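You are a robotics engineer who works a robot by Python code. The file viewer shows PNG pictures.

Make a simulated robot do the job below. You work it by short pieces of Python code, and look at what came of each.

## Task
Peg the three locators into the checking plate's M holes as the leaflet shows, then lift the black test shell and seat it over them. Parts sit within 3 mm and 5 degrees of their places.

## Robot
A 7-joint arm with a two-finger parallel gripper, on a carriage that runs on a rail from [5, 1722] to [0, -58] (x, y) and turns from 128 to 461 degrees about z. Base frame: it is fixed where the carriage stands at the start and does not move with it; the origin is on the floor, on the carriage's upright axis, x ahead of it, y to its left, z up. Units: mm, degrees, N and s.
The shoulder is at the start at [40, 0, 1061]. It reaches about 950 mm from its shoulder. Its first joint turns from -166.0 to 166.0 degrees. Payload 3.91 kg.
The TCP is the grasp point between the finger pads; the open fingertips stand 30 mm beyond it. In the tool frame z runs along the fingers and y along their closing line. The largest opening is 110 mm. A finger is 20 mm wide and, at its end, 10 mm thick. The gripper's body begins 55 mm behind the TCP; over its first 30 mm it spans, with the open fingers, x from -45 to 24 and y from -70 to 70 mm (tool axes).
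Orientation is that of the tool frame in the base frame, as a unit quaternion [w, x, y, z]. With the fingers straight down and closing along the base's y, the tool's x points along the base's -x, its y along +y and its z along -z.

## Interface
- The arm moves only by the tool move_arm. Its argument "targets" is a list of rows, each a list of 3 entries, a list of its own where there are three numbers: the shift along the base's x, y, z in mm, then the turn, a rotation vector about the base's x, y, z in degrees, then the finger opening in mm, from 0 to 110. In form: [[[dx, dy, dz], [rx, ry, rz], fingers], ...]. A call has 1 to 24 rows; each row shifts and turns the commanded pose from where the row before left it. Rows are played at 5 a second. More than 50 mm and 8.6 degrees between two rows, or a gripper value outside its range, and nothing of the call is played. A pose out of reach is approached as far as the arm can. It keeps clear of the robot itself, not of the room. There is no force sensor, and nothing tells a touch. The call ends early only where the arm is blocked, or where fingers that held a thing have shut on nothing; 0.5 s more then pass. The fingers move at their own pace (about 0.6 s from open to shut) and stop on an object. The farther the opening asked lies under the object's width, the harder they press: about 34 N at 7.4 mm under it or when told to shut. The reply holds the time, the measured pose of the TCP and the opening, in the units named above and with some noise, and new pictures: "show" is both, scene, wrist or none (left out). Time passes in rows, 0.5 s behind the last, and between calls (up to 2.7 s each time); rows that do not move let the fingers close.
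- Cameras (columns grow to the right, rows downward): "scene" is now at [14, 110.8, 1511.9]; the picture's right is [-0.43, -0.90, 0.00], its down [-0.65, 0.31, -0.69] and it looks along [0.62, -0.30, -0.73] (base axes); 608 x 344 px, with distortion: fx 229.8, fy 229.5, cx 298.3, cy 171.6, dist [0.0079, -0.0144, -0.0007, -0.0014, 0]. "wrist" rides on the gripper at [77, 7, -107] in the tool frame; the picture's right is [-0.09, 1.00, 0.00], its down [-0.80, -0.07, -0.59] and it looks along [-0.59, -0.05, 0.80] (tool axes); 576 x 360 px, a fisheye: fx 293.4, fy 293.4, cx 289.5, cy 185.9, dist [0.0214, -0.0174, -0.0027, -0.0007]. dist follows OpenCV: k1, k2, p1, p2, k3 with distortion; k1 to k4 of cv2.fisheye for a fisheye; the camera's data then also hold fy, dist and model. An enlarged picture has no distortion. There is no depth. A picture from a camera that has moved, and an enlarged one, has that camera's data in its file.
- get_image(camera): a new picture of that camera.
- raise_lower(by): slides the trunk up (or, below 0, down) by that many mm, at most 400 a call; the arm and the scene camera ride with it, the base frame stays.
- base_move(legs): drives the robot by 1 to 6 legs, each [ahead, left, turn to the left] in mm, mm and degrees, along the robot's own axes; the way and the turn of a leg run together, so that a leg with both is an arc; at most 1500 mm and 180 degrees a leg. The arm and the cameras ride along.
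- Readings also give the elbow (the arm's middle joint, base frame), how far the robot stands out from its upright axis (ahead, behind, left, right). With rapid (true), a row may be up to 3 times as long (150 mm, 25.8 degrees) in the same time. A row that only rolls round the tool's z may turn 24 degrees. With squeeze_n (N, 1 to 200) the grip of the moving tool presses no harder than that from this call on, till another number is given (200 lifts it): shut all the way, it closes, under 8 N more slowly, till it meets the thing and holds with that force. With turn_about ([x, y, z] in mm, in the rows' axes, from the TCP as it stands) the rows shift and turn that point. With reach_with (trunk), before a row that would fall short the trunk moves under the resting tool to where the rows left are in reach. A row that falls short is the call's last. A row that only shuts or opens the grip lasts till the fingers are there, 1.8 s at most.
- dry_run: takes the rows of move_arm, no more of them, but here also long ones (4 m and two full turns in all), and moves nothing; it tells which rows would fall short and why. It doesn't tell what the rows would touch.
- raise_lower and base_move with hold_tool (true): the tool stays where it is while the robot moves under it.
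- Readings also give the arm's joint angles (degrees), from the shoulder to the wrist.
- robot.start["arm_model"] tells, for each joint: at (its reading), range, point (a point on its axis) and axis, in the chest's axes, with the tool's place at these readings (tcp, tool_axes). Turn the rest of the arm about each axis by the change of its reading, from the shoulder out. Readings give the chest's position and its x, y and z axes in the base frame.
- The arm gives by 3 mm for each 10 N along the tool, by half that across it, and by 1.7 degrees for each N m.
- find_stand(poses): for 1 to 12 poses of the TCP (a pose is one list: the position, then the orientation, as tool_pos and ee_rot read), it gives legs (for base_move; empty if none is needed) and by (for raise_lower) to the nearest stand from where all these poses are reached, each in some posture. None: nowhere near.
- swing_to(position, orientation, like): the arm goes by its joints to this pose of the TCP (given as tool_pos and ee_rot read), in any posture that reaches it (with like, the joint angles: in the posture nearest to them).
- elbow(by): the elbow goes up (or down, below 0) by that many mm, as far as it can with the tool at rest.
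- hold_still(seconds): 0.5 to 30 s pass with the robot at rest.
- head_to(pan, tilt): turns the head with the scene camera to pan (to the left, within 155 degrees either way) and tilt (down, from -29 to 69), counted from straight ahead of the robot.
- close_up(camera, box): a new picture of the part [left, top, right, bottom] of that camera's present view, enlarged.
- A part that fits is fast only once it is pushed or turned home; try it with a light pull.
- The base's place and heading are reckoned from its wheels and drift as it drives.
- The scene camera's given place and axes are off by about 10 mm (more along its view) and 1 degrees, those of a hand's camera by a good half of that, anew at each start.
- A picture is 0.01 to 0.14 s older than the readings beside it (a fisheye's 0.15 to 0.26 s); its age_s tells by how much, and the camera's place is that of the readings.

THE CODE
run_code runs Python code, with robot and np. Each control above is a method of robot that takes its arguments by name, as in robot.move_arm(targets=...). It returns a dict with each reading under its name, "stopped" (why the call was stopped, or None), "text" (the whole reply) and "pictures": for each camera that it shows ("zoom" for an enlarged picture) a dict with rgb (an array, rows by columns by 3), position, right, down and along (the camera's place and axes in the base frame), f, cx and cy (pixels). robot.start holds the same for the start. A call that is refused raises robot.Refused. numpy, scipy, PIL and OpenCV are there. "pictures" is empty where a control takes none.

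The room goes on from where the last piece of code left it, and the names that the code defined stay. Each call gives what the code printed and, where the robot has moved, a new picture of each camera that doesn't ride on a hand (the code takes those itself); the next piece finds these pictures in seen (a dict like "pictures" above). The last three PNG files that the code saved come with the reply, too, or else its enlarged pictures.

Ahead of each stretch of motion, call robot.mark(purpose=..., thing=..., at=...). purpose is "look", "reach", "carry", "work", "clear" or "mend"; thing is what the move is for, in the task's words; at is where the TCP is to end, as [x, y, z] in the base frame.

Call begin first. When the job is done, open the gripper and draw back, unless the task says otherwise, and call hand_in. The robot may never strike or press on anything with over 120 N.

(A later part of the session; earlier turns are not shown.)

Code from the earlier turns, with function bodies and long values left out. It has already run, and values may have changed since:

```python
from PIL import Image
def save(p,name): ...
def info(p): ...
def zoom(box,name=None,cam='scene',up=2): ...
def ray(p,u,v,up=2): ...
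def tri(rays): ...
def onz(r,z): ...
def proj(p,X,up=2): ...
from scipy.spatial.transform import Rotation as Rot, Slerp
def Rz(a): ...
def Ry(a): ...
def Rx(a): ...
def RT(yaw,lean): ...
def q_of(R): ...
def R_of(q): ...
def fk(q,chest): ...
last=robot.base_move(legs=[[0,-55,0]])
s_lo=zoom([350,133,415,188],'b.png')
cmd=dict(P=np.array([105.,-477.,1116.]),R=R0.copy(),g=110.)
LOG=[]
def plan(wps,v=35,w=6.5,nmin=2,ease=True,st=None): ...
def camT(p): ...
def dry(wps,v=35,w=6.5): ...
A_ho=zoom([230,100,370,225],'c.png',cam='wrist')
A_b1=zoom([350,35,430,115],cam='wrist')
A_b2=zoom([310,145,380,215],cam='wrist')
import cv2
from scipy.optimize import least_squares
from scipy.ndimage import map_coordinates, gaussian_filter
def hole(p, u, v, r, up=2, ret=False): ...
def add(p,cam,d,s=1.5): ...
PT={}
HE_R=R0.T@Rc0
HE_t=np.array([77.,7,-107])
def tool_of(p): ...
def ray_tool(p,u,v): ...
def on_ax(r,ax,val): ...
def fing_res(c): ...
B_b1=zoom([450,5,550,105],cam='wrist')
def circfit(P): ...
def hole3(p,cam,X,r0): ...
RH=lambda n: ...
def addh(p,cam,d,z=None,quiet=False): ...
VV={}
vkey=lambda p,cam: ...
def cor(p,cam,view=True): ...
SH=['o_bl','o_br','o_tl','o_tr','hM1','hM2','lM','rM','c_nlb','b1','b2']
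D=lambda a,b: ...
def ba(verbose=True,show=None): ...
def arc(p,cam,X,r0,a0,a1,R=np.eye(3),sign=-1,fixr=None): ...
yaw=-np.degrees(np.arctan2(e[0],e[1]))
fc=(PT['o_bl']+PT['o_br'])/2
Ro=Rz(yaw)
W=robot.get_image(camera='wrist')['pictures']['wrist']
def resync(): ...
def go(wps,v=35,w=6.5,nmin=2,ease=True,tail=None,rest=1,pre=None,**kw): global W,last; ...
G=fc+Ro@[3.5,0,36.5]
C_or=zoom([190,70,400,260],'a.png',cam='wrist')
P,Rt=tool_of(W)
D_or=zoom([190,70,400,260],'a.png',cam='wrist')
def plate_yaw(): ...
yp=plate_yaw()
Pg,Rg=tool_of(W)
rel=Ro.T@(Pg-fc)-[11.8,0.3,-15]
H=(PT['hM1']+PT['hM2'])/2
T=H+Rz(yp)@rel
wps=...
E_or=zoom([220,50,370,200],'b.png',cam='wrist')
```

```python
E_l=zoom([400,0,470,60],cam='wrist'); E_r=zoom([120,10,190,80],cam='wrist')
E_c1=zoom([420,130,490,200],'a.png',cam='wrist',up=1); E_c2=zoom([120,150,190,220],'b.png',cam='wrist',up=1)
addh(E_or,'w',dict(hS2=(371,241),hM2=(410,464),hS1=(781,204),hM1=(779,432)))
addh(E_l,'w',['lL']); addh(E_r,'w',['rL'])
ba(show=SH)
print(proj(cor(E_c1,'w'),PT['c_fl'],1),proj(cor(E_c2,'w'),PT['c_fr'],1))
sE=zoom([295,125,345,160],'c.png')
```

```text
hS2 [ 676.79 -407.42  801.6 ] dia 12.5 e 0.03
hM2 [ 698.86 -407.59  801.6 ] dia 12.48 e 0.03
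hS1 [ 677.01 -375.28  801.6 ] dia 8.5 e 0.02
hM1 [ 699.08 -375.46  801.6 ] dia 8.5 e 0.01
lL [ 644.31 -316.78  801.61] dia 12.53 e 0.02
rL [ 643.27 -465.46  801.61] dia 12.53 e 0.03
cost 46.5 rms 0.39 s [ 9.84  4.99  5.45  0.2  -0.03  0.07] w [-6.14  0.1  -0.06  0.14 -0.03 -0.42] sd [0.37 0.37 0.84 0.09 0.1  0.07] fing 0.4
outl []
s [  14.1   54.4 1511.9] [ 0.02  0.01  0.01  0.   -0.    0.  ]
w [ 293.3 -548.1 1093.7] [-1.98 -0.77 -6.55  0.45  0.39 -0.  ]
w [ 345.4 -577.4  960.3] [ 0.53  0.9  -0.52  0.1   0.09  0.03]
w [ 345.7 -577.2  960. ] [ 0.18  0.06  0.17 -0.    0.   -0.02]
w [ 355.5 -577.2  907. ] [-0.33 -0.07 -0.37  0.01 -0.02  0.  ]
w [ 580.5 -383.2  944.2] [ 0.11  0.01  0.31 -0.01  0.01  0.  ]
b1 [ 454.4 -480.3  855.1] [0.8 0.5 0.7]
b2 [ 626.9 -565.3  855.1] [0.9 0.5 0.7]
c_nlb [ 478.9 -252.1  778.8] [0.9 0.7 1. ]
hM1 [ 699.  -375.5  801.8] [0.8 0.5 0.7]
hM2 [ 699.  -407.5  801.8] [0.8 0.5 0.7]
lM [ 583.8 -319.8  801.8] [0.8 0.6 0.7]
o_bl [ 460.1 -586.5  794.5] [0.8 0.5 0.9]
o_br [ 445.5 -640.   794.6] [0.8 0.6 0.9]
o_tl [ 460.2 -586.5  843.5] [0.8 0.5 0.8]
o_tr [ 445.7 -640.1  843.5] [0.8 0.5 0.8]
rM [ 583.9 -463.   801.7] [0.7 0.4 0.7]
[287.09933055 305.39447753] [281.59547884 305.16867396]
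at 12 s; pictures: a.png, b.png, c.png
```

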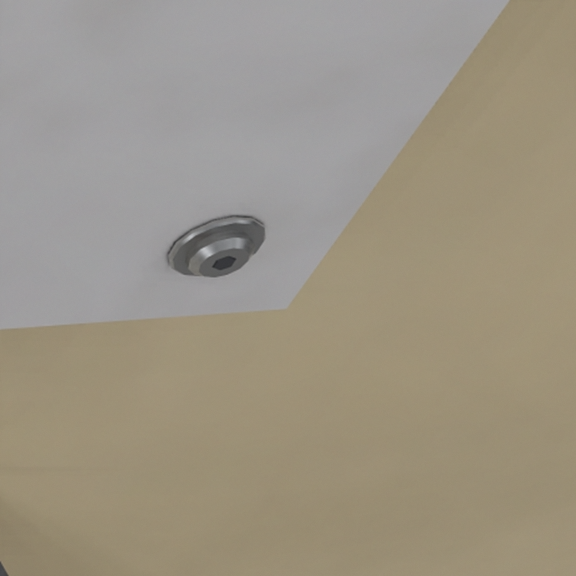

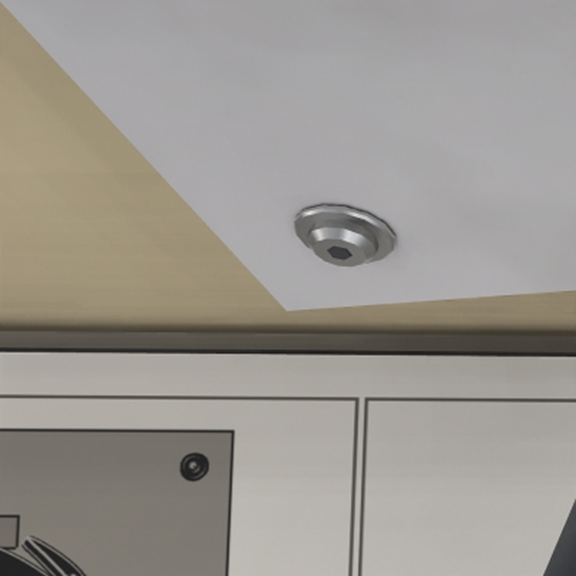

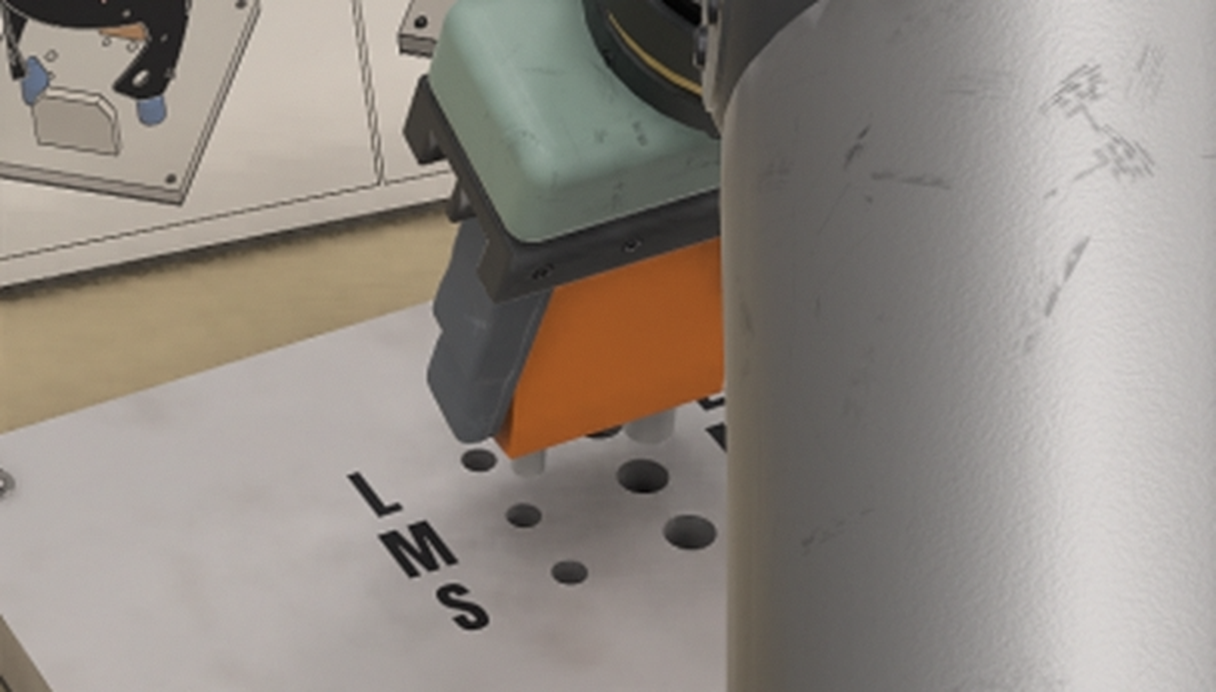

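```python
add(E_c1,'w',dict(c_fl=(287.5*2+.5,308.5*2+.5)),s=2); add(E_c2,'w',dict(c_fr=(286*2+.5,310.5*2+.5)),s=2)
ba(verbose=False,show=['hM1','hM2','lM','rM']); yp=plate_yaw(); print('plate yaw',yp)
def arc(p,cam,X,r0,a0,a1,R=np.eye(3),sign=-1,w0=2):
    q=cor(p,cam); g=gaussian_filter((p['rgb'].astype(float).mean(2)),0.9); c=np.array(X,float)
    for it in range(4):
        pts=[];wt=[]
        for a in np.radians(np.linspace(a0,a1,60)):
            d=R@np.array([np.cos(a),np.sin(a),0]); w=w0 if it==0 else 0.6; t=np.linspace(r0-w,r0+w,120)
            uv=proj(q,c+t[:,None]*d,up=1); val=map_coordinates(g,[uv[:,1],uv[:,0]],order=3,mode='nearest')
            gr=np.gradient(val); gr=np.abs(gr) if sign==0 else sign*gr
            pts.append(t[gr.argmax()]*np.array([np.cos(a),np.sin(a)])); wt.append(gr.max())
        pts=np.array(pts)
        s=least_squares(lambda x:np.linalg.norm(pts-x,axis=1)-r0,[0,0],loss='soft_l1',f_scale=0.03)
        c=c+R@np.r_[s.x,0]
    s2=least_squares(lambda x:np.linalg.norm(pts-x[:2],axis=1)-x[2],[0,0,r0],loss='soft_l1',f_scale=0.03)
    return c,np.median(np.abs(s.fun)),s2.x[2]
def pegs(p,tops,z,R,sign):
    q=cor(p,'w'); o=q['position']
    cs=[onz(ray(q,*uv),z)+R@[r0,0,0] for uv,r0 in zip(tops,(6,4))]
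    for it in range(3):
        out=[arc(p,'w',c,r0,115,245,R,sign,w0=1) for c,r0 in zip(cs,(5.98,3.98))]
        k=32/np.linalg.norm(out[0][0]-out[1][0]); cs=[o+(x[0]-o)*k for x in out]
    print([c.round(2) for c in cs],[(round(x[1],3),round(x[2],2)) for x in out])
    oc,Rc=camT(q); return np.array([Rc.T@(c-oc) for c in cs])
pD=pegs(D_or,[(450,333),(729,324)],779.5,Ro,-1); pE=pegs(E_or,[(403,537),(794,524)],818,np.eye(3),0)
print(pD.round(2),pE.round(2))
oc,Rc=camT(cor(E_or,'w'))
for pp in (pD,pE): print((oc+pp@Rc.T-np.array([PT['hM2'],PT['hM1']])).round(2))
print(proj(cor(sE,'s'),oc+pE@Rc.T),proj(cor(sE,'s'),np.array([PT['hM2'],PT['hM1']])))
```

```text
cost 49.6 rms 0.41 s [10.28  5.11  5.78  0.2  -0.05  0.07] w [-6.12  0.21 -0.08  0.18 -0.03 -0.43] sd [0.36 0.36 0.84 0.09 0.1  0.07] fing 0.41
outl []
hM1 [ 698.8 -375.5  801.8] [0.8 0.5 0.7]
hM2 [ 698.8 -407.6  801.8] [0.8 0.5 0.7]
lM [ 583.7 -319.9  801.8] [0.8 0.5 0.7]
rM [ 583.8 -463.   801.8] [0.7 0.4 0.7]
plate yaw 0.009597154408831386
[array([ 457.59, -631.93,  779.68]), array([ 465.96, -601.04,  779.68])] [(np.float64(0.015), np.float64(5.99)), (np.float64(0.015), np.float64(4.01))]
[array([ 698.54, -407.91,  817.73]), array([ 698.7 , -375.91,  817.73])] [(np.float64(0.026), np.float64(5.98)), (np.float64(0.005), np.float64(3.98))]
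[[-10.72 -37.77 169.53]
 [ 21.15 -39.89 167.59]] [[-10.69 -37.77 169.6 ]
 [ 21.19 -39.89 167.72]]
[[-0.28 -0.38 15.94]
 [-0.18 -0.39 15.96]]
[[-0.22 -0.34 15.89]
 [-0.06 -0.36 15.88]]
[[649.34453441 423.55422342]
 [528.67618497 462.17549597]] [[642.65905423 475.29109892]
 [523.51324338 514.36248506]]
at 12 s; pictures: none, as the robot has not moved
```

```python
def locate(pics):
    # pics: list of (pic,[hole names]); refine this view's pose from the plate holes
    key=vkey(pics[0][0],'w'); VV.setdefault(key,np.zeros(6)); ob=[]
    for p,ns in pics:
        for n in ns:
            c,r,e,uv=hole3(p,'w',PT[n],RH(n))
            if e<0.08 and abs(r-(RH(n)-0.45))<0.15: ob.append((p,n,uv))
            else: print('skip',n,round(r,2),round(e,2))
    def res(v):
        VV[key]=v
        return np.r_[np.concatenate([(proj(cor(p,'w'),PT[n])-uv)/0.6 for p,n,uv in ob]),v/[1,1,1,.06,.06,.06]]
    s=least_squares(res,np.zeros(6)); VV[key]=s.x; print('view corr',s.x.round(2),'cost',round(2*s.cost,1))
def meas_or():
    global F_or
    F_or=zoom([220,50,370,200],'a.png',cam='wrist'); l=zoom([400,0,490,80],cam='wrist'); r=zoom([100,10,190,100],cam='wrist')
    locate([(F_or,['hS1','hS2']),(l,['lL']),(r,['rL'])])
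    oc,Rc=camT(cor(F_or,'w')); d=oc+pE@Rc.T-np.array([PT['hM2'],PT['hM1']]); print(d.round(2)); return d
go([(cmd['P']+[0.15,0.35,-12.5],cmd['R'],44)],v=6,rest=2)
d=meas_or()
```

```text
6 rows; stopped: None | pos [ 690.3 -391.7  856.7] err [ 0.6  1.7 -0.3] rot err [-0.12  0.27 -0.21] g 55.4 q [30.1, 60.1, 0.4, 63.3, 14.3, 40.1, -38.9] chest [0.4, -56.2, 1060.7]
view corr [ 0.18 -0.42 -0.53 -0.03 -0.03  0.06] cost 3.3
[[-0.01 -0.28  3.06]
 [ 0.18 -0.29  3.08]]
at 14 s; pictures: scene, a.png
```

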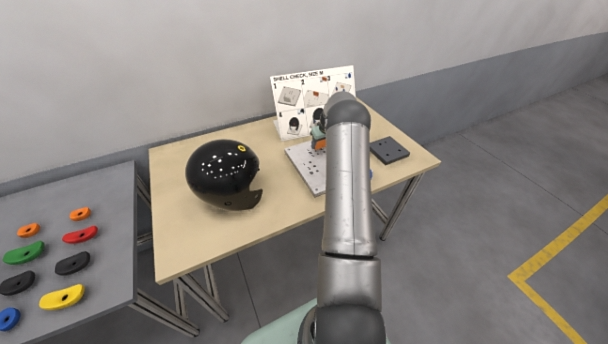

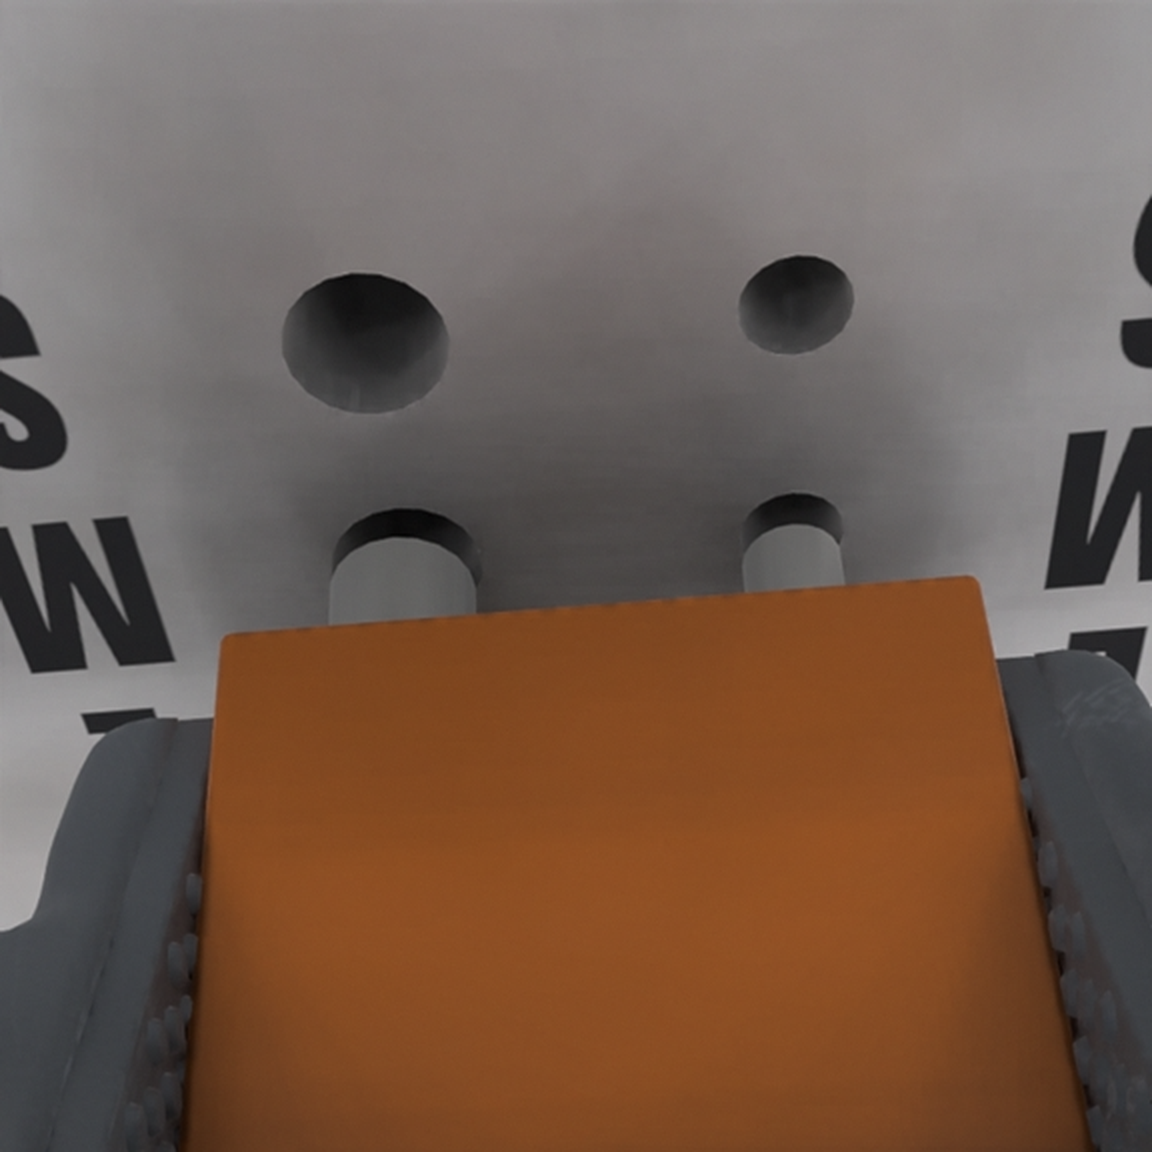

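```python
robot.mark(purpose='work',thing='orange locator',at=[690,-391.5,838])
go([(cmd['P']+[-0.1,0.35,-2],cmd['R'],44),(cmd['P']+[-0.1,0.35,-7],cmd['R'],44)],v=2.5,ease=False,rest=2)
d=meas_or()
```

```text
5 rows; stopped: None | pos [ 688.2 -392.8  850.2] err [-1.4  0.2  0.2] rot err [-0.05  0.21 -0.3 ] g 55.4 q [30.2, 60.7, 0.5, 63.5, 14.4, 39.5, -39.1] chest [0.4, -56.2, 1060.6]
view corr [ 1.29  0.32  1.15 -0.03  0.02  0.01] cost 4.8
[[-0.18 -0.27 -3.73]
 [ 0.01 -0.28 -3.69]]
at 15 s; pictures: scene, a.png
```

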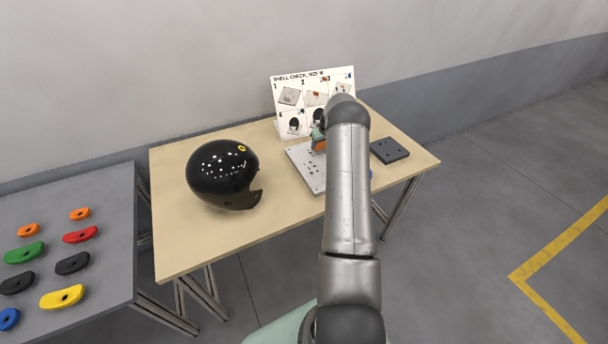

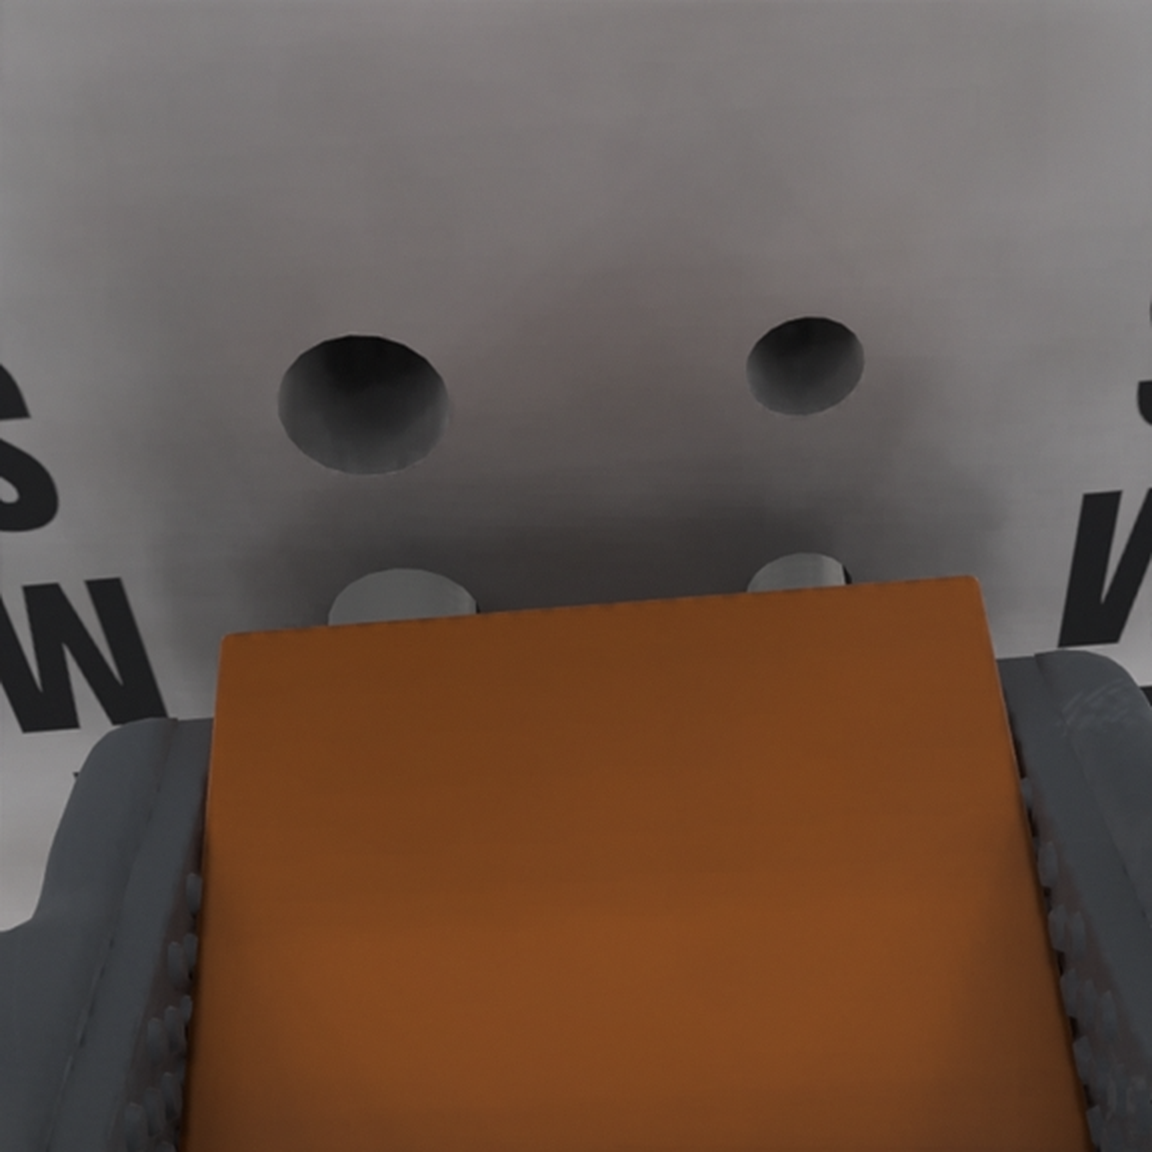

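```python
go([(cmd['P']+[0,0.2,-16],cmd['R'],44)],v=5,rest=2)
d=meas_or()
```

```text
7 rows; stopped: None | pos [ 688.8 -391.9  839.7] err [-0.8  0.9  5.7] rot err [-0.06 -0.04 -0.29] g 55.4 q [30.4, 61.6, 0.9, 63.6, 14.5, 38.1, -39.5] chest [0.1, -56.0, 1060.7]
view corr [ 0.38 -0.79  0.9  -0.05 -0.   -0.02] cost 6.4
[[ -0.17  -0.27 -14.94]
 [  0.02  -0.28 -14.92]]
at 16 s; pictures: scene, a.png
```

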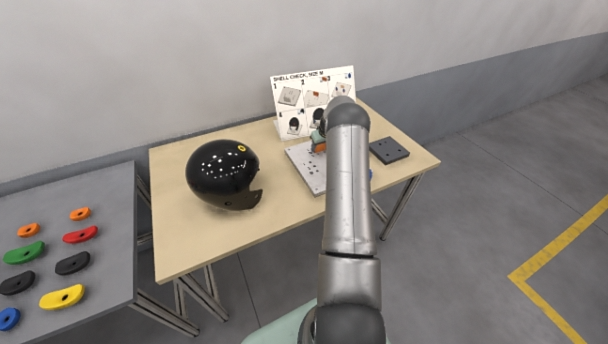

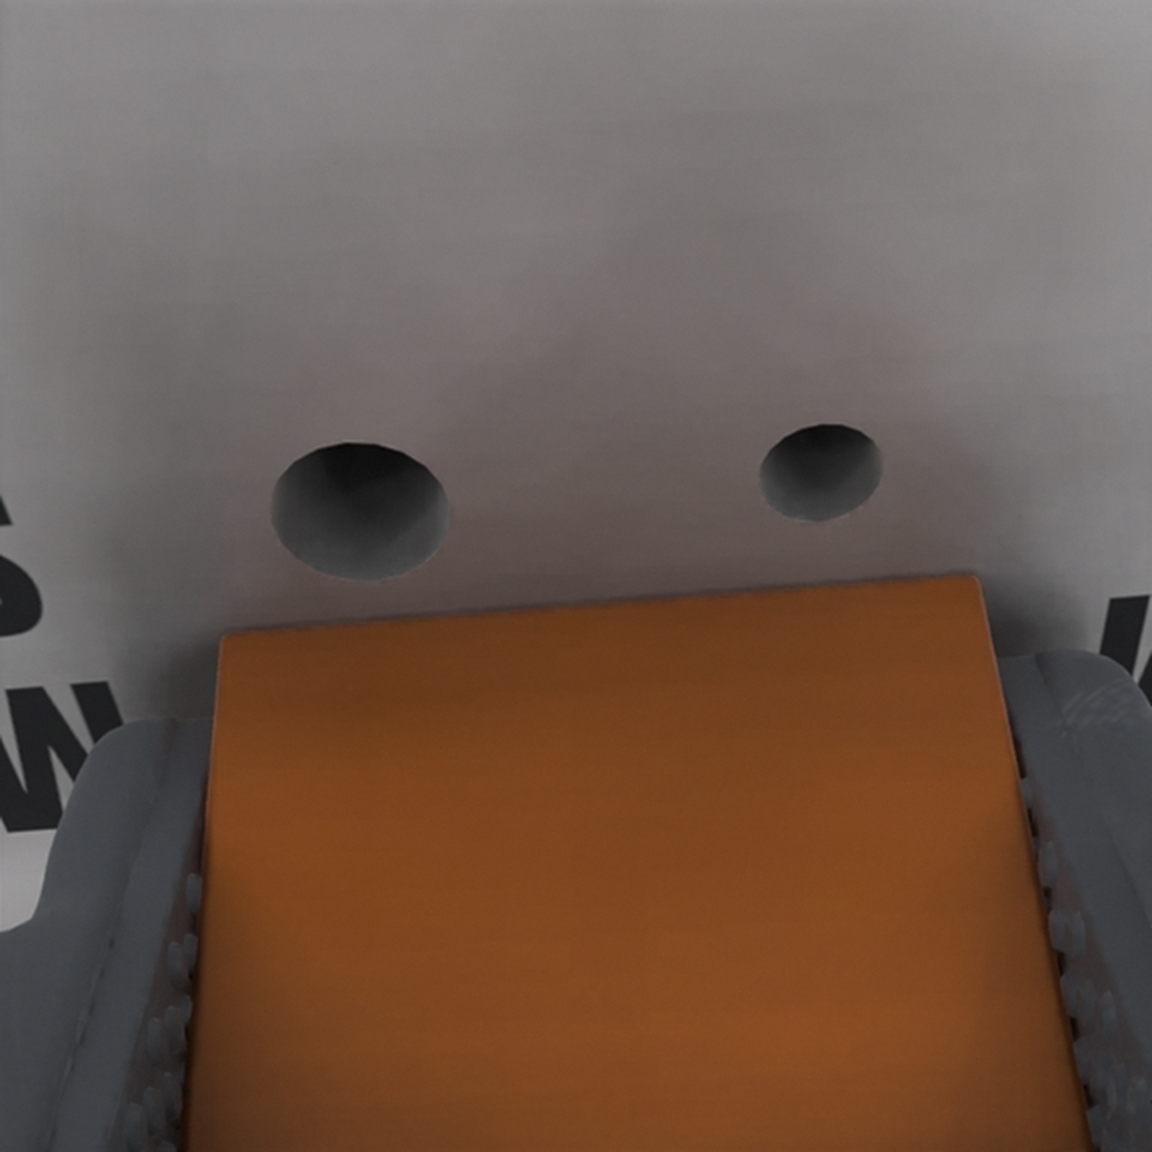

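```python
robot.mark(purpose='work',thing='orange locator',at=[689.5,-392,840.5])
go([(cmd['P']+[0,0,6.3],cmd['R'],44)],v=4,ease=False,rest=2)
d=meas_or()
```

```text
4 rows; stopped: None | pos [ 689.7 -391.3  840.6] err [0.1 1.5 0.4] rot err [ 0.11  0.14 -0.19] g 55.4 q [30.4, 61.6, 0.8, 63.4, 14.4, 38.7, -39.5] chest [0.5, -56.1, 1060.6]
view corr [-0.41 -0.97  0.19 -0.03 -0.02 -0.02] cost 4.3
[[ -0.25  -0.24 -13.92]
 [ -0.1   -0.26 -13.81]]
at 17 s; pictures: scene, a.png
```

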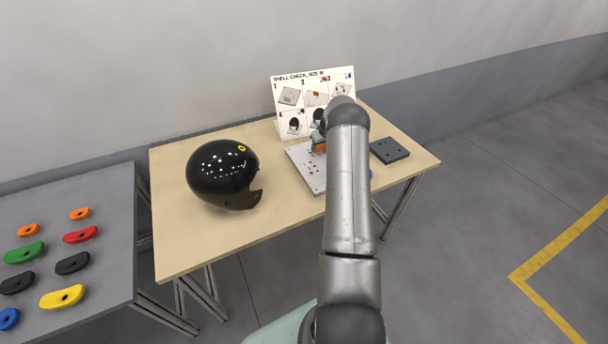

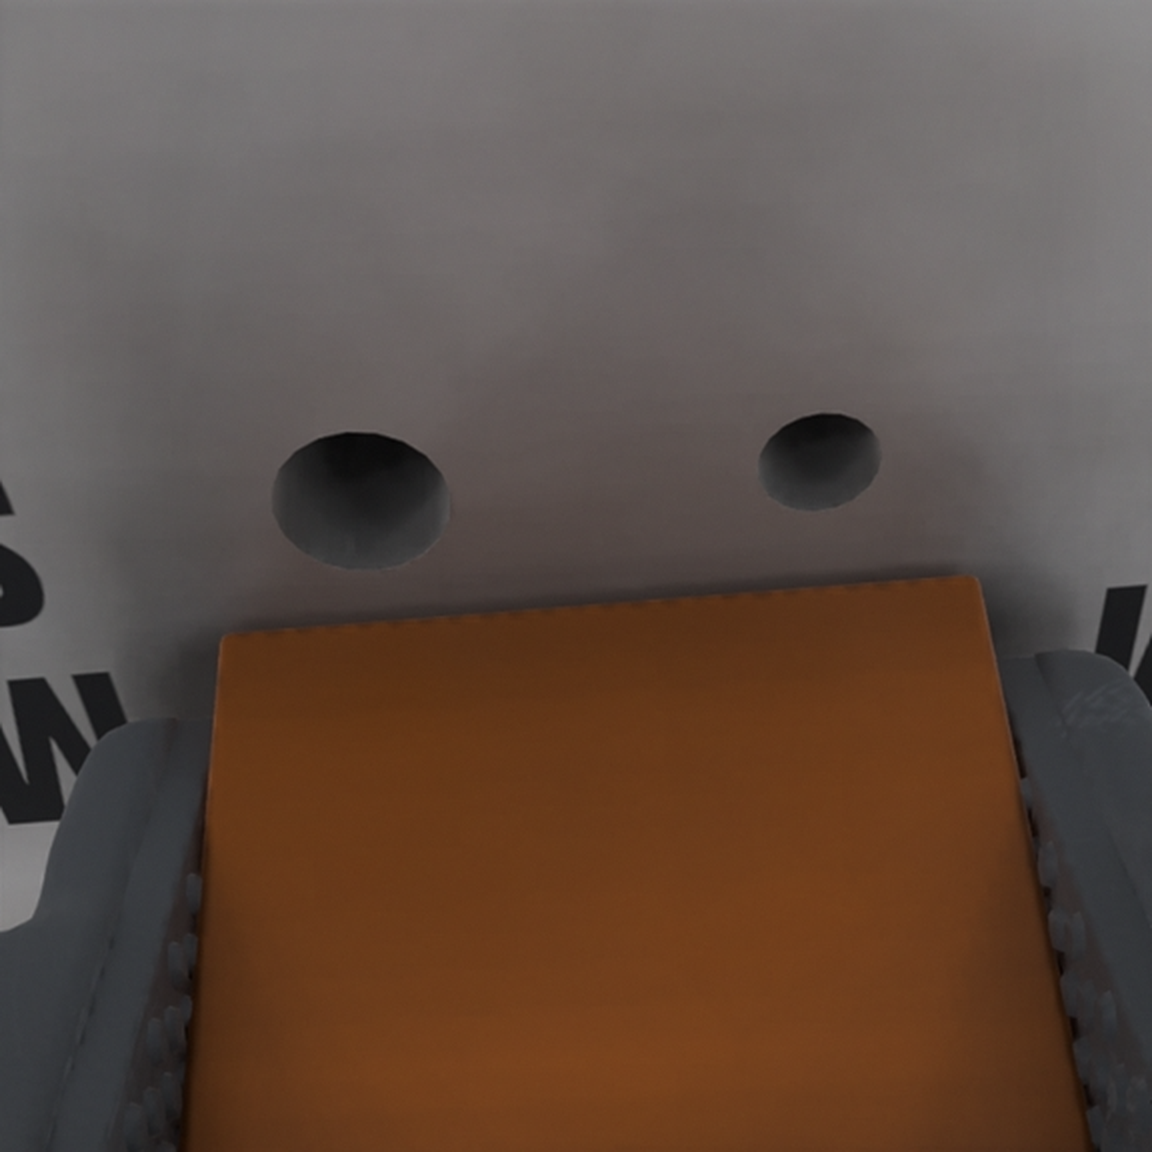

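```python
robot.mark(purpose='work',thing='orange locator',at=[689.5,-392,839])
go([(cmd['P']+[0,0,-11.5],cmd['R'],44)],v=5,ease=False,rest=2)
d=meas_or(); save(F_or,'b.png')
go([(cmd['P']+[0,0,11.5],cmd['R'],44)],v=5,ease=False,rest=2)
d=meas_or()
```

```text
5 rows; stopped: None | pos [ 689.3 -392.3  839.8] err [-0.3  0.5 11. ] rot err [ 0.   -0.11 -0.31] g 55.4 q [30.4, 61.8, 0.9, 63.4, 14.4, 38.1, -39.4] chest [-1.1, -55.7, 1061.9]
view corr [ 0.81 -1.12  0.65 -0.05 -0.02 -0.06] cost 9.3
[[  0.01  -0.27 -14.94]
 [  0.21  -0.28 -14.91]]
5 rows; stopped: None | pos [ 688.8 -392.6  839.8] err [-0.8  0.2 -0.4] rot err [-0.19  0.2  -0.37] g 55.4 q [30.3, 61.6, 0.7, 63.3, 14.3, 38.6, -39.2] chest [-0.4, -56.3, 1060.1]
view corr [ 1.08 -0.22  0.85 -0.04  0.04 -0.  ] cost 5.5
[[ -0.13  -0.29 -14.31]
 [  0.09  -0.3  -14.34]]
at 19 s; pictures: scene, b.png, a.png
```

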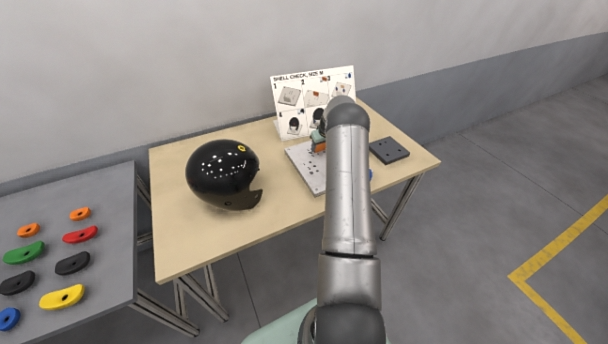

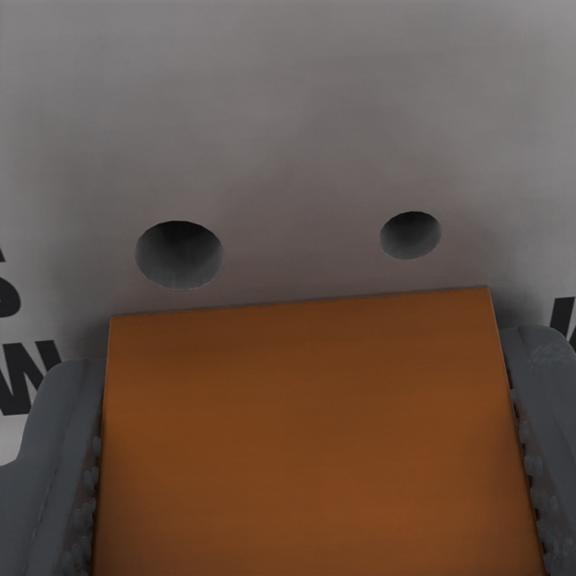

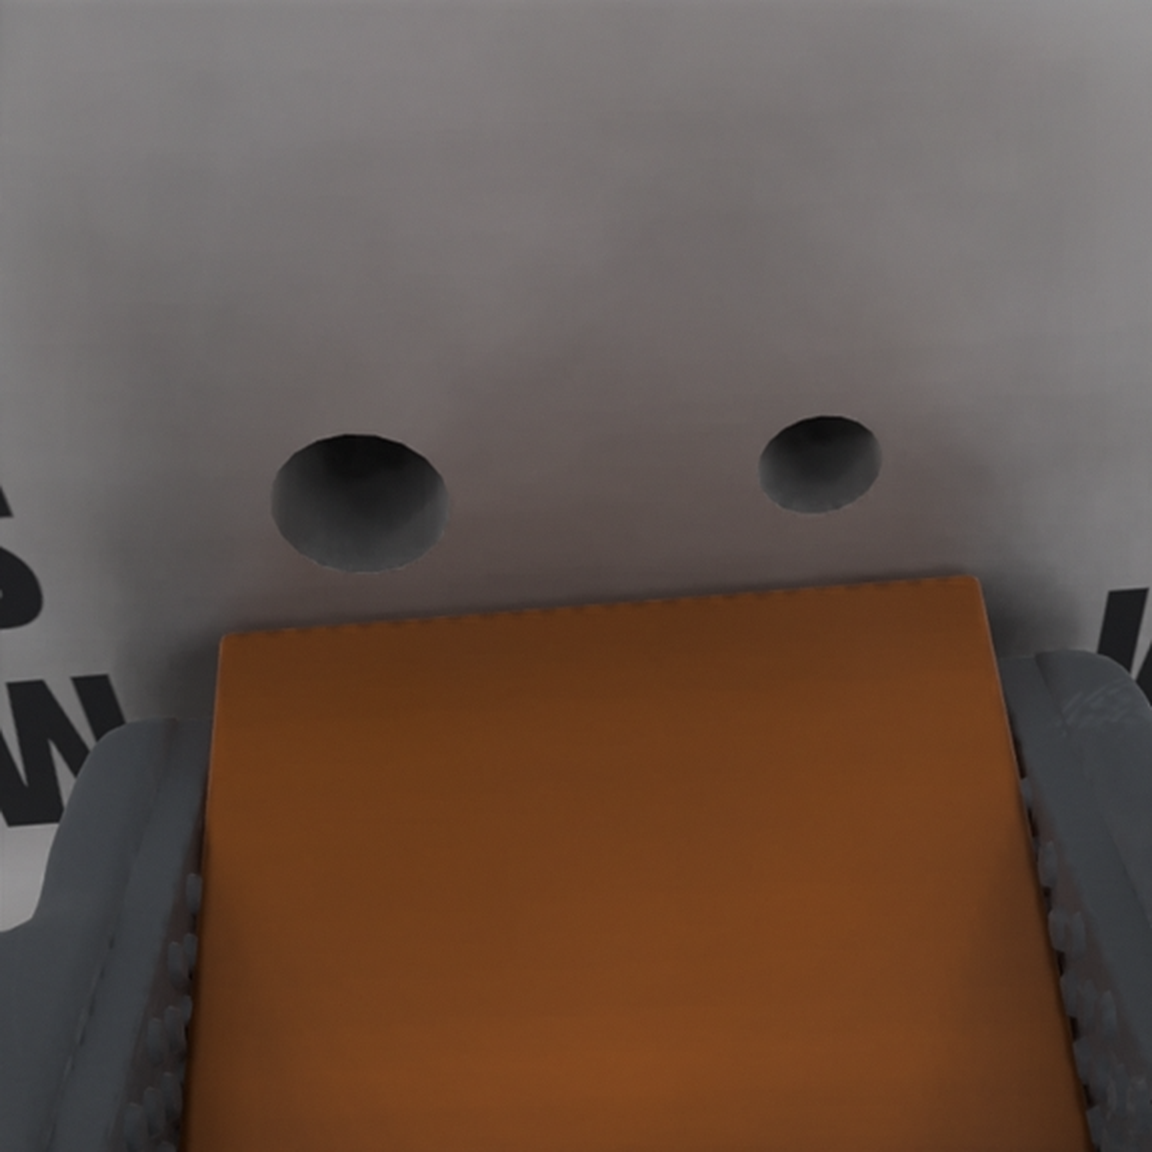

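```python
VS=np.array([1,1,1,.06,.06,.06])
def true_tool(p):
    # tool pose from the visually located camera
    key=vkey(p,'w'); v=VV.get(key,np.zeros(6)); o,R=camT(p); o=o+R@v[:3]; R=R@Rot.from_rotvec(np.radians(v[3:])).as_matrix()
    Rt=R@HE_R.T; return o-Rt@HE_t,Rt
print('cmd offset',true_tool(F_or)[0]-cmd['P'])
cmd['P']=cmd['P']+[0,1.2,0]
robot.mark(purpose='work',thing='orange locator',at=[689.5,-391.5,839])
go([(cmd['P']+[0,0,-2.5],cmd['R'],44)],nmin=1,ease=False,rest=0)
yb=-15
G2=np.r_[PT['b2'][:2],834]+Rz(yb)@[-6.5,0,0]
wps=[(cmd['P']+[-10,0,52],cmd['R'],68),([660,-450,915],RT(-6,20),60),(G2+Rz(yb)@[-12,0,58],RT(yb,20),48)]
dry(wps+[(G2,RT(yb,20),44)])
robot.mark(purpose='clear',thing='orange locator',at=wps[0][0].round(0).tolist())
go([],tail=[68],rest=0)
robot.mark(purpose='reach',thing='blue locator',at=G2.round(0).tolist())
go(wps,v=30,rest=2)
save(W,'a.png')
G_b=zoom([225,40,355,170],'b.png',cam='wrist')
```

```text
cmd offset [-0.04931188  1.34793775 -0.98302587]
1 rows; stopped: None | pos [ 689.9 -391.8  838.2] err [ 0.3 -0.2  0.4] rot err [-0.08  0.11 -0.36] g 55.4 q [30.3, 61.7, 0.8, 63.3, 14.3, 38.4, -39.3] chest [-0.5, -56.3, 1060.2]
11 every row is in reach
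1 rows; stopped: None | pos [ 689.2 -392.4  838.3] err [-0.4 -0.8  0.5] rot err [-0.13  0.06  0.29] g 68.4 q [30.5, 61.8, 1.1, 63.3, 14.3, 38.4, -39.9] chest [-0.5, -56.3, 1060.1]
12 rows; stopped: None | pos [ 608.1 -558.8  892.9] err [-0.8  1.6  0.9] rot err [0.34 0.23 0.1 ] g 47.5 q [43.1, 62.8, -2.4, 51.8, 15.5, 49.2, -37.3] chest [-0.5, -56.3, 1060.2]
at 23 s; pictures: scene, a.png, b.png
```

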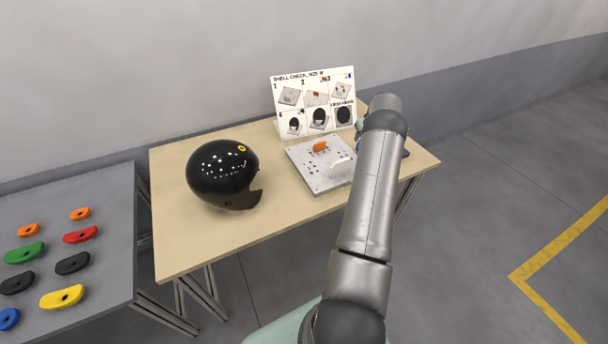

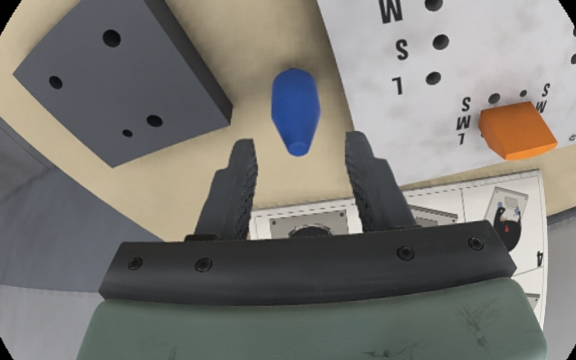

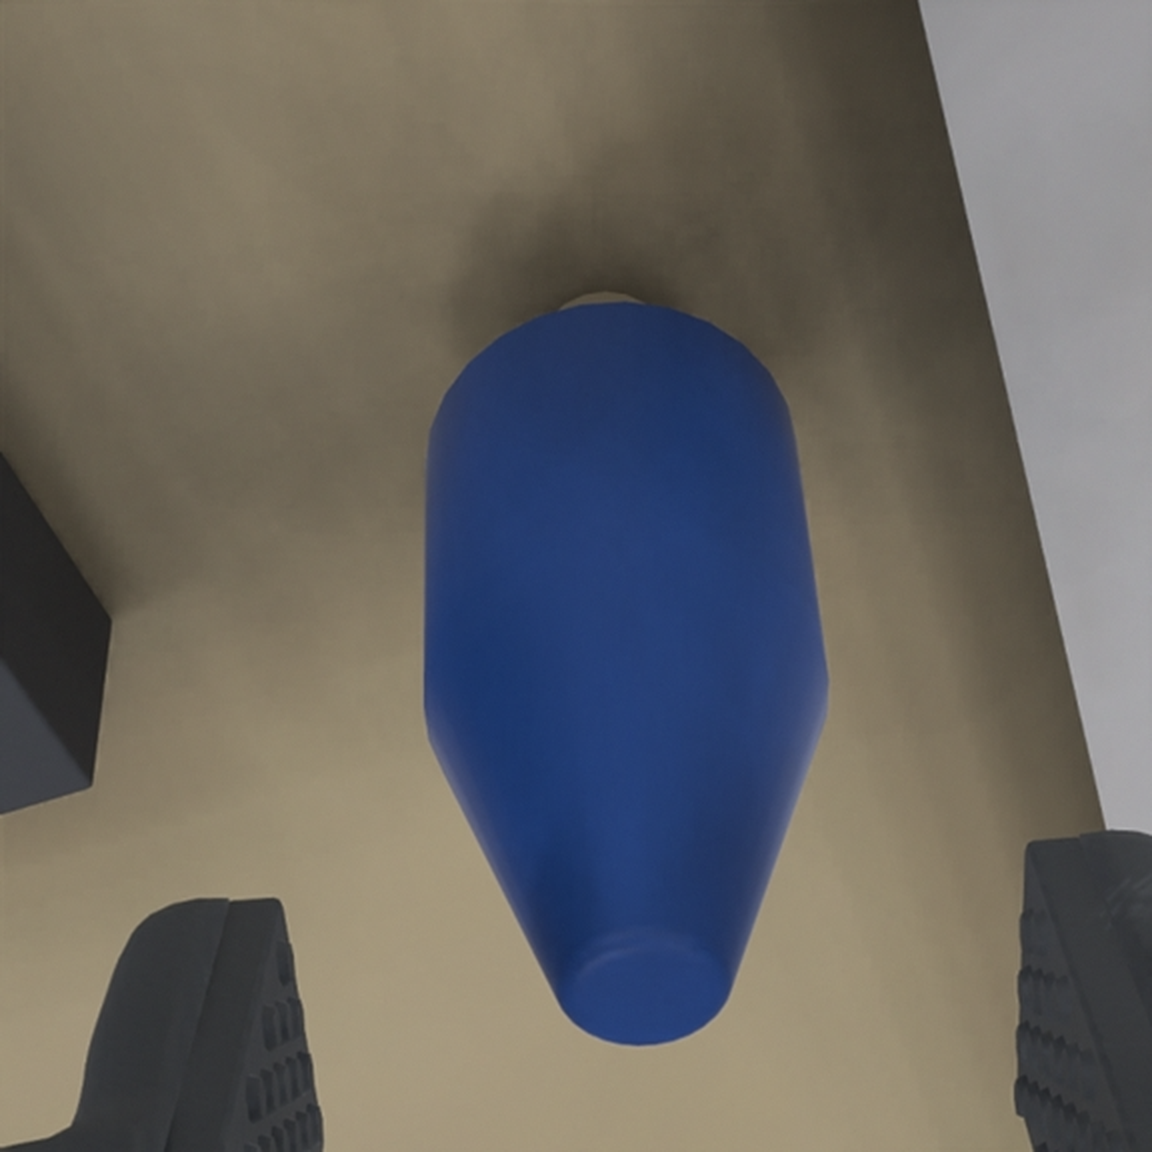

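```python
G_h=zoom([395,0,475,100],cam='wrist'); G_k=zoom([90,20,190,150],cam='wrist')
addh(G_h,'w',['rS','rL']); addh(G_k,'w',['k1','k2','k3'])
ba(show=['b1','b2','hM1','hM2','lM','rM'])
from scipy.spatial import ConvexHull
def blue_edge(p,seed=None):
    im=p['rgb'].astype(float); s=gaussian_filter((im[...,2]-im[...,0]),0.6)
    m=(((im[...,2]-im[...,0])/(im.sum(2)+10))>0.2).astype(np.uint8); m=cv2.morphologyEx(m,cv2.MORPH_OPEN,np.ones((3,3)))
    cs,_=cv2.findContours(m,cv2.RETR_EXTERNAL,cv2.CHAIN_APPROX_NONE)
    c=max(cs,key=cv2.contourArea) if seed is None else max(cs,key=lambda c:cv2.pointPolygonTest(c,(float(seed[0]),float(seed[1])),True))
    c=c[:,0].astype(float); t=np.roll(c,-4,0)-np.roll(c,4,0); n=np.c_[t[:,1],-t[:,0]]; n/=np.linalg.norm(n,axis=1)[:,None]+1e-9
    if np.mean(((c-c.mean(0))*n).sum(1))<0: n=-n
    tt=np.linspace(-3,3,61); out=[]
    for ci,ni in zip(c[::3],n[::3]):
        if ci.min()<4 or ci[0]>im.shape[1]-5 or ci[1]>im.shape[0]-5: continue
        v=map_coordinates(s,[ci[1]+tt*ni[1],ci[0]+tt*ni[0]],order=3,mode='nearest'); out.append(ci+tt[np.gradient(v).argmin()]*ni)
    return np.array(out)
ANG=np.linspace(0,2*np.pi,180,endpoint=False)
def blue_res(q,pts,B,tilt,shape):
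    R,h1,r2,h2=shape; M=Rot.from_rotvec(np.radians([tilt[0],tilt[1],0])).as_matrix()
    X=np.concatenate([np.c_[r*np.cos(ANG),r*np.sin(ANG),np.full(len(ANG),h)] for r,h in((R,0),(R,h1),(r2,h2))])@M.T+B
    eq=ConvexHull(proj(q,X,1)).equations
    return (pts@eq[:,:2].T+eq[:,2]).max(1)
sets=[(G_b,'w','b2'),(A_b2,'w','b2'),(s_lo,'s','b2'),(A_b1,'w','b1'),(B_b1,'w','b1'),(s_lo,'s','b1')]
data=[(cor(p,c),blue_edge(p,proj(cor(p,c),PT[n]-[0,0,30],1)),n) for p,c,n in sets]
def res(x): return np.concatenate([blue_res(q,pts,np.r_[x[0:2] if n=='b1' else x[2:4],x[4]],[0,0],x[5:9]) for q,pts,n in data])
s=least_squares(res,np.r_[PT['b1'][:2],PT['b2'][:2],794.7,15,32,5,60],loss='soft_l1',f_scale=0.3,diff_step=1e-5)
print(s.x.round(2),np.median(np.abs(s.fun)))
B1=np.r_[s.x[0:2],s.x[4]];B2=np.r_[s.x[2:4],s.x[4]];BS=s.x[5:9]
```

```text
rS [ 613.29 -458.24  801.84] dia 12.57 e 0.02
rL [ 643.55 -464.29  801.84] dia 12.56 e 0.03
k1 [ 608.52 -676.54  801.67] dia 13.75 e 0.04
k2 [ 608.55 -708.96  801.67] dia 9.79 e 0.04
k3 [ 532.77 -657.53  801.67] dia 13.84 e 0.06
cost 53.2 rms 0.4 s [8.85 4.52 5.4  0.19 0.01 0.11] w [-5.88  0.2  -0.18  0.17 -0.11 -0.37] sd [0.49 0.33 0.85 0.07 0.15 0.1 ] fing 0.3
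outl []
s [  14.1   54.4 1511.9] [0.14 0.07 0.04 0.   0.   0.  ]
w [ 293.3 -548.1 1093.7] [-1.7  -0.66 -6.95  0.44  0.4  -0.02]
w [ 345.4 -577.4  960.3] [ 0.62  1.01 -0.97  0.11  0.11  0.01]
w [ 345.7 -577.2  960. ] [ 0.27  0.16 -0.27  0.    0.03 -0.04]
w [ 355.5 -577.2  907. ] [-0.27 -0.   -1.19  0.   -0.    0.  ]
w [ 580.5 -383.2  944.2] [ 0.11  0.19  0.29  0.01  0.   -0.01]
w [ 504.9 -524.5  967.7] [-0.12 -0.48  1.88 -0.03 -0.03  0.04]
b1 [ 454.2 -480.   855.4] [0.9 0.7 0.8]
b2 [ 626.5 -565.1  855.4] [1.  0.7 0.8]
hM1 [ 698.8 -375.5  802.1] [1.  0.7 0.8]
hM2 [ 698.8 -407.5  802.1] [1.  0.7 0.8]
lM [ 583.8 -319.7  802.1] [1.1 0.7 0.8]
rM [ 583.8 -462.8  802.1] [0.9 0.6 0.8]
[ 454.34 -480.2   626.27 -565.16  796.2    15.8    27.42    6.39   59.22] 0.6460823409410494
at 23 s; pictures: 119_zoom.png, 120_zoom.png
```

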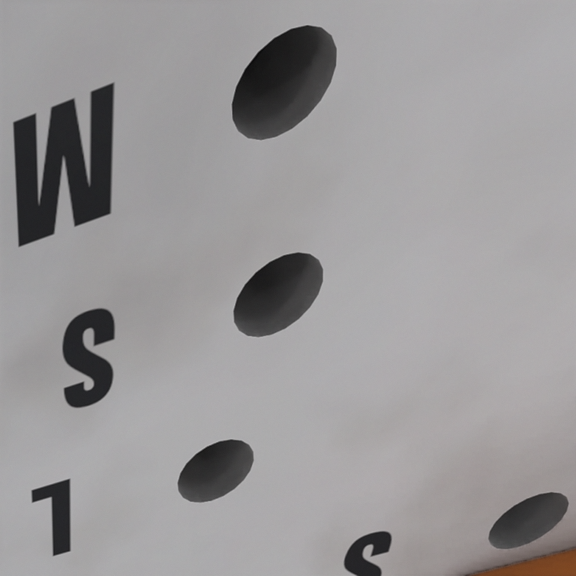

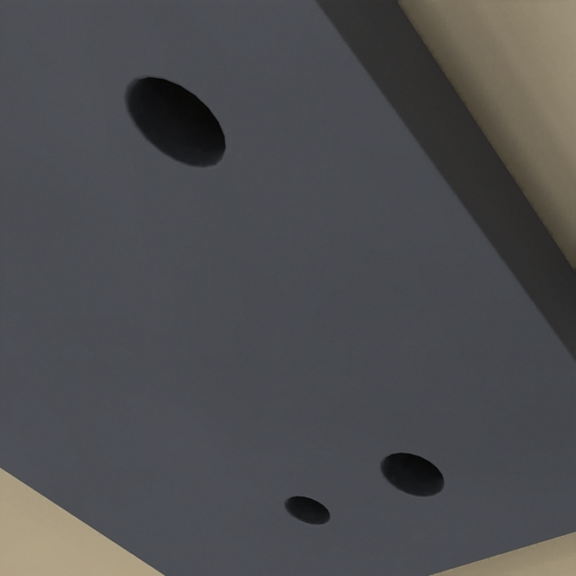

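```python
addh(G_h,'w',['rM']); ba(verbose=False,show=['rM'])
def blue_res(q,pts,B,tilt,shape):
    R0_,R,h1,r2,h2=shape; M=Rot.from_rotvec(np.radians([tilt[0],tilt[1],0])).as_matrix()
    X=np.concatenate([np.c_[r*np.cos(ANG),r*np.sin(ANG),np.full(len(ANG),h)] for r,h in((R0_,0),(R,h1),(r2,h2))])@M.T+B
    eq=ConvexHull(proj(q,X,1)).equations
    return (pts@eq[:,:2].T+eq[:,2]).max(1)
data=[(cor(p,c),blue_edge(p,proj(cor(p,c),PT[n]-[0,0,30],1)),n) for p,c,n in sets]
def resl(x): return [blue_res(q,pts,np.r_[x[0:2] if n=='b1' else x[2:4],x[4]],[0,0],x[5:10])-x[10] for q,pts,n in data]
s=least_squares(lambda x:np.concatenate(resl(x)),np.r_[PT['b1'][:2],PT['b2'][:2],794.7,16,16,28,6,60,0.1],loss='soft_l1',f_scale=0.3,diff_step=1e-5)
print(s.x.round(2),[(np.median(r).round(2),np.median(np.abs(r)).round(2)) for r in resl(s.x)])
B1=np.r_[s.x[0:2],s.x[4]];B2=np.r_[s.x[2:4],s.x[4]];BS=s.x[5:10];BB=s.x[10]
im=cv2.resize(G_b['rgb'],None,fx=2,fy=2,interpolation=cv2.INTER_CUBIC)
for p_,r_ in zip(data[0][1],resl(s.x)[0]): cv2.circle(im,tuple(((p_+.5)*2-.5).round().astype(int)),1,(255,0,0) if r_>0.3 else ((0,255,0) if r_<-0.3 else (255,255,255)),-1)
Image.fromarray(im).save('a.png')
for p,uv,yy in ((A_ho,(892,558),-3),):
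    X=onz(ray(cor(p,'w'),*uv),780)+Rz(yy)@[6,0,0]; print(arc(p,'w',X,6,110,250,Rz(yy)))
```

```text
rM [ 583.73 -462.86  802.06] dia 12.48 e 0.03
cost 53.2 rms 0.4 s [8.92 4.5  5.37 0.19 0.01 0.11] w [-5.88  0.21 -0.18  0.18 -0.11 -0.37] sd [0.49 0.33 0.85 0.07 0.15 0.1 ] fing 0.3
outl []
rM [ 583.7 -462.8  802.1] [0.9 0.6 0.8]
[ 454.25 -480.27  626.17 -565.12  795.74   15.35   15.95   27.15    6.35   59.72    0.33] [(np.float64(-0.06), np.float64(0.64)), (np.float64(0.49), np.float64(0.8)), (np.float64(-0.17), np.float64(0.37)), (np.float64(-0.12), np.float64(0.94)), (np.float64(0.02), np.float64(0.72)), (np.float64(-0.2), np.float64(0.4))]
(array([ 625.72621566, -565.22062174,  780.        ]), np.float64(0.03446692315569555), np.float64(5.896825644037752))
at 23 s; pictures: a.png
```

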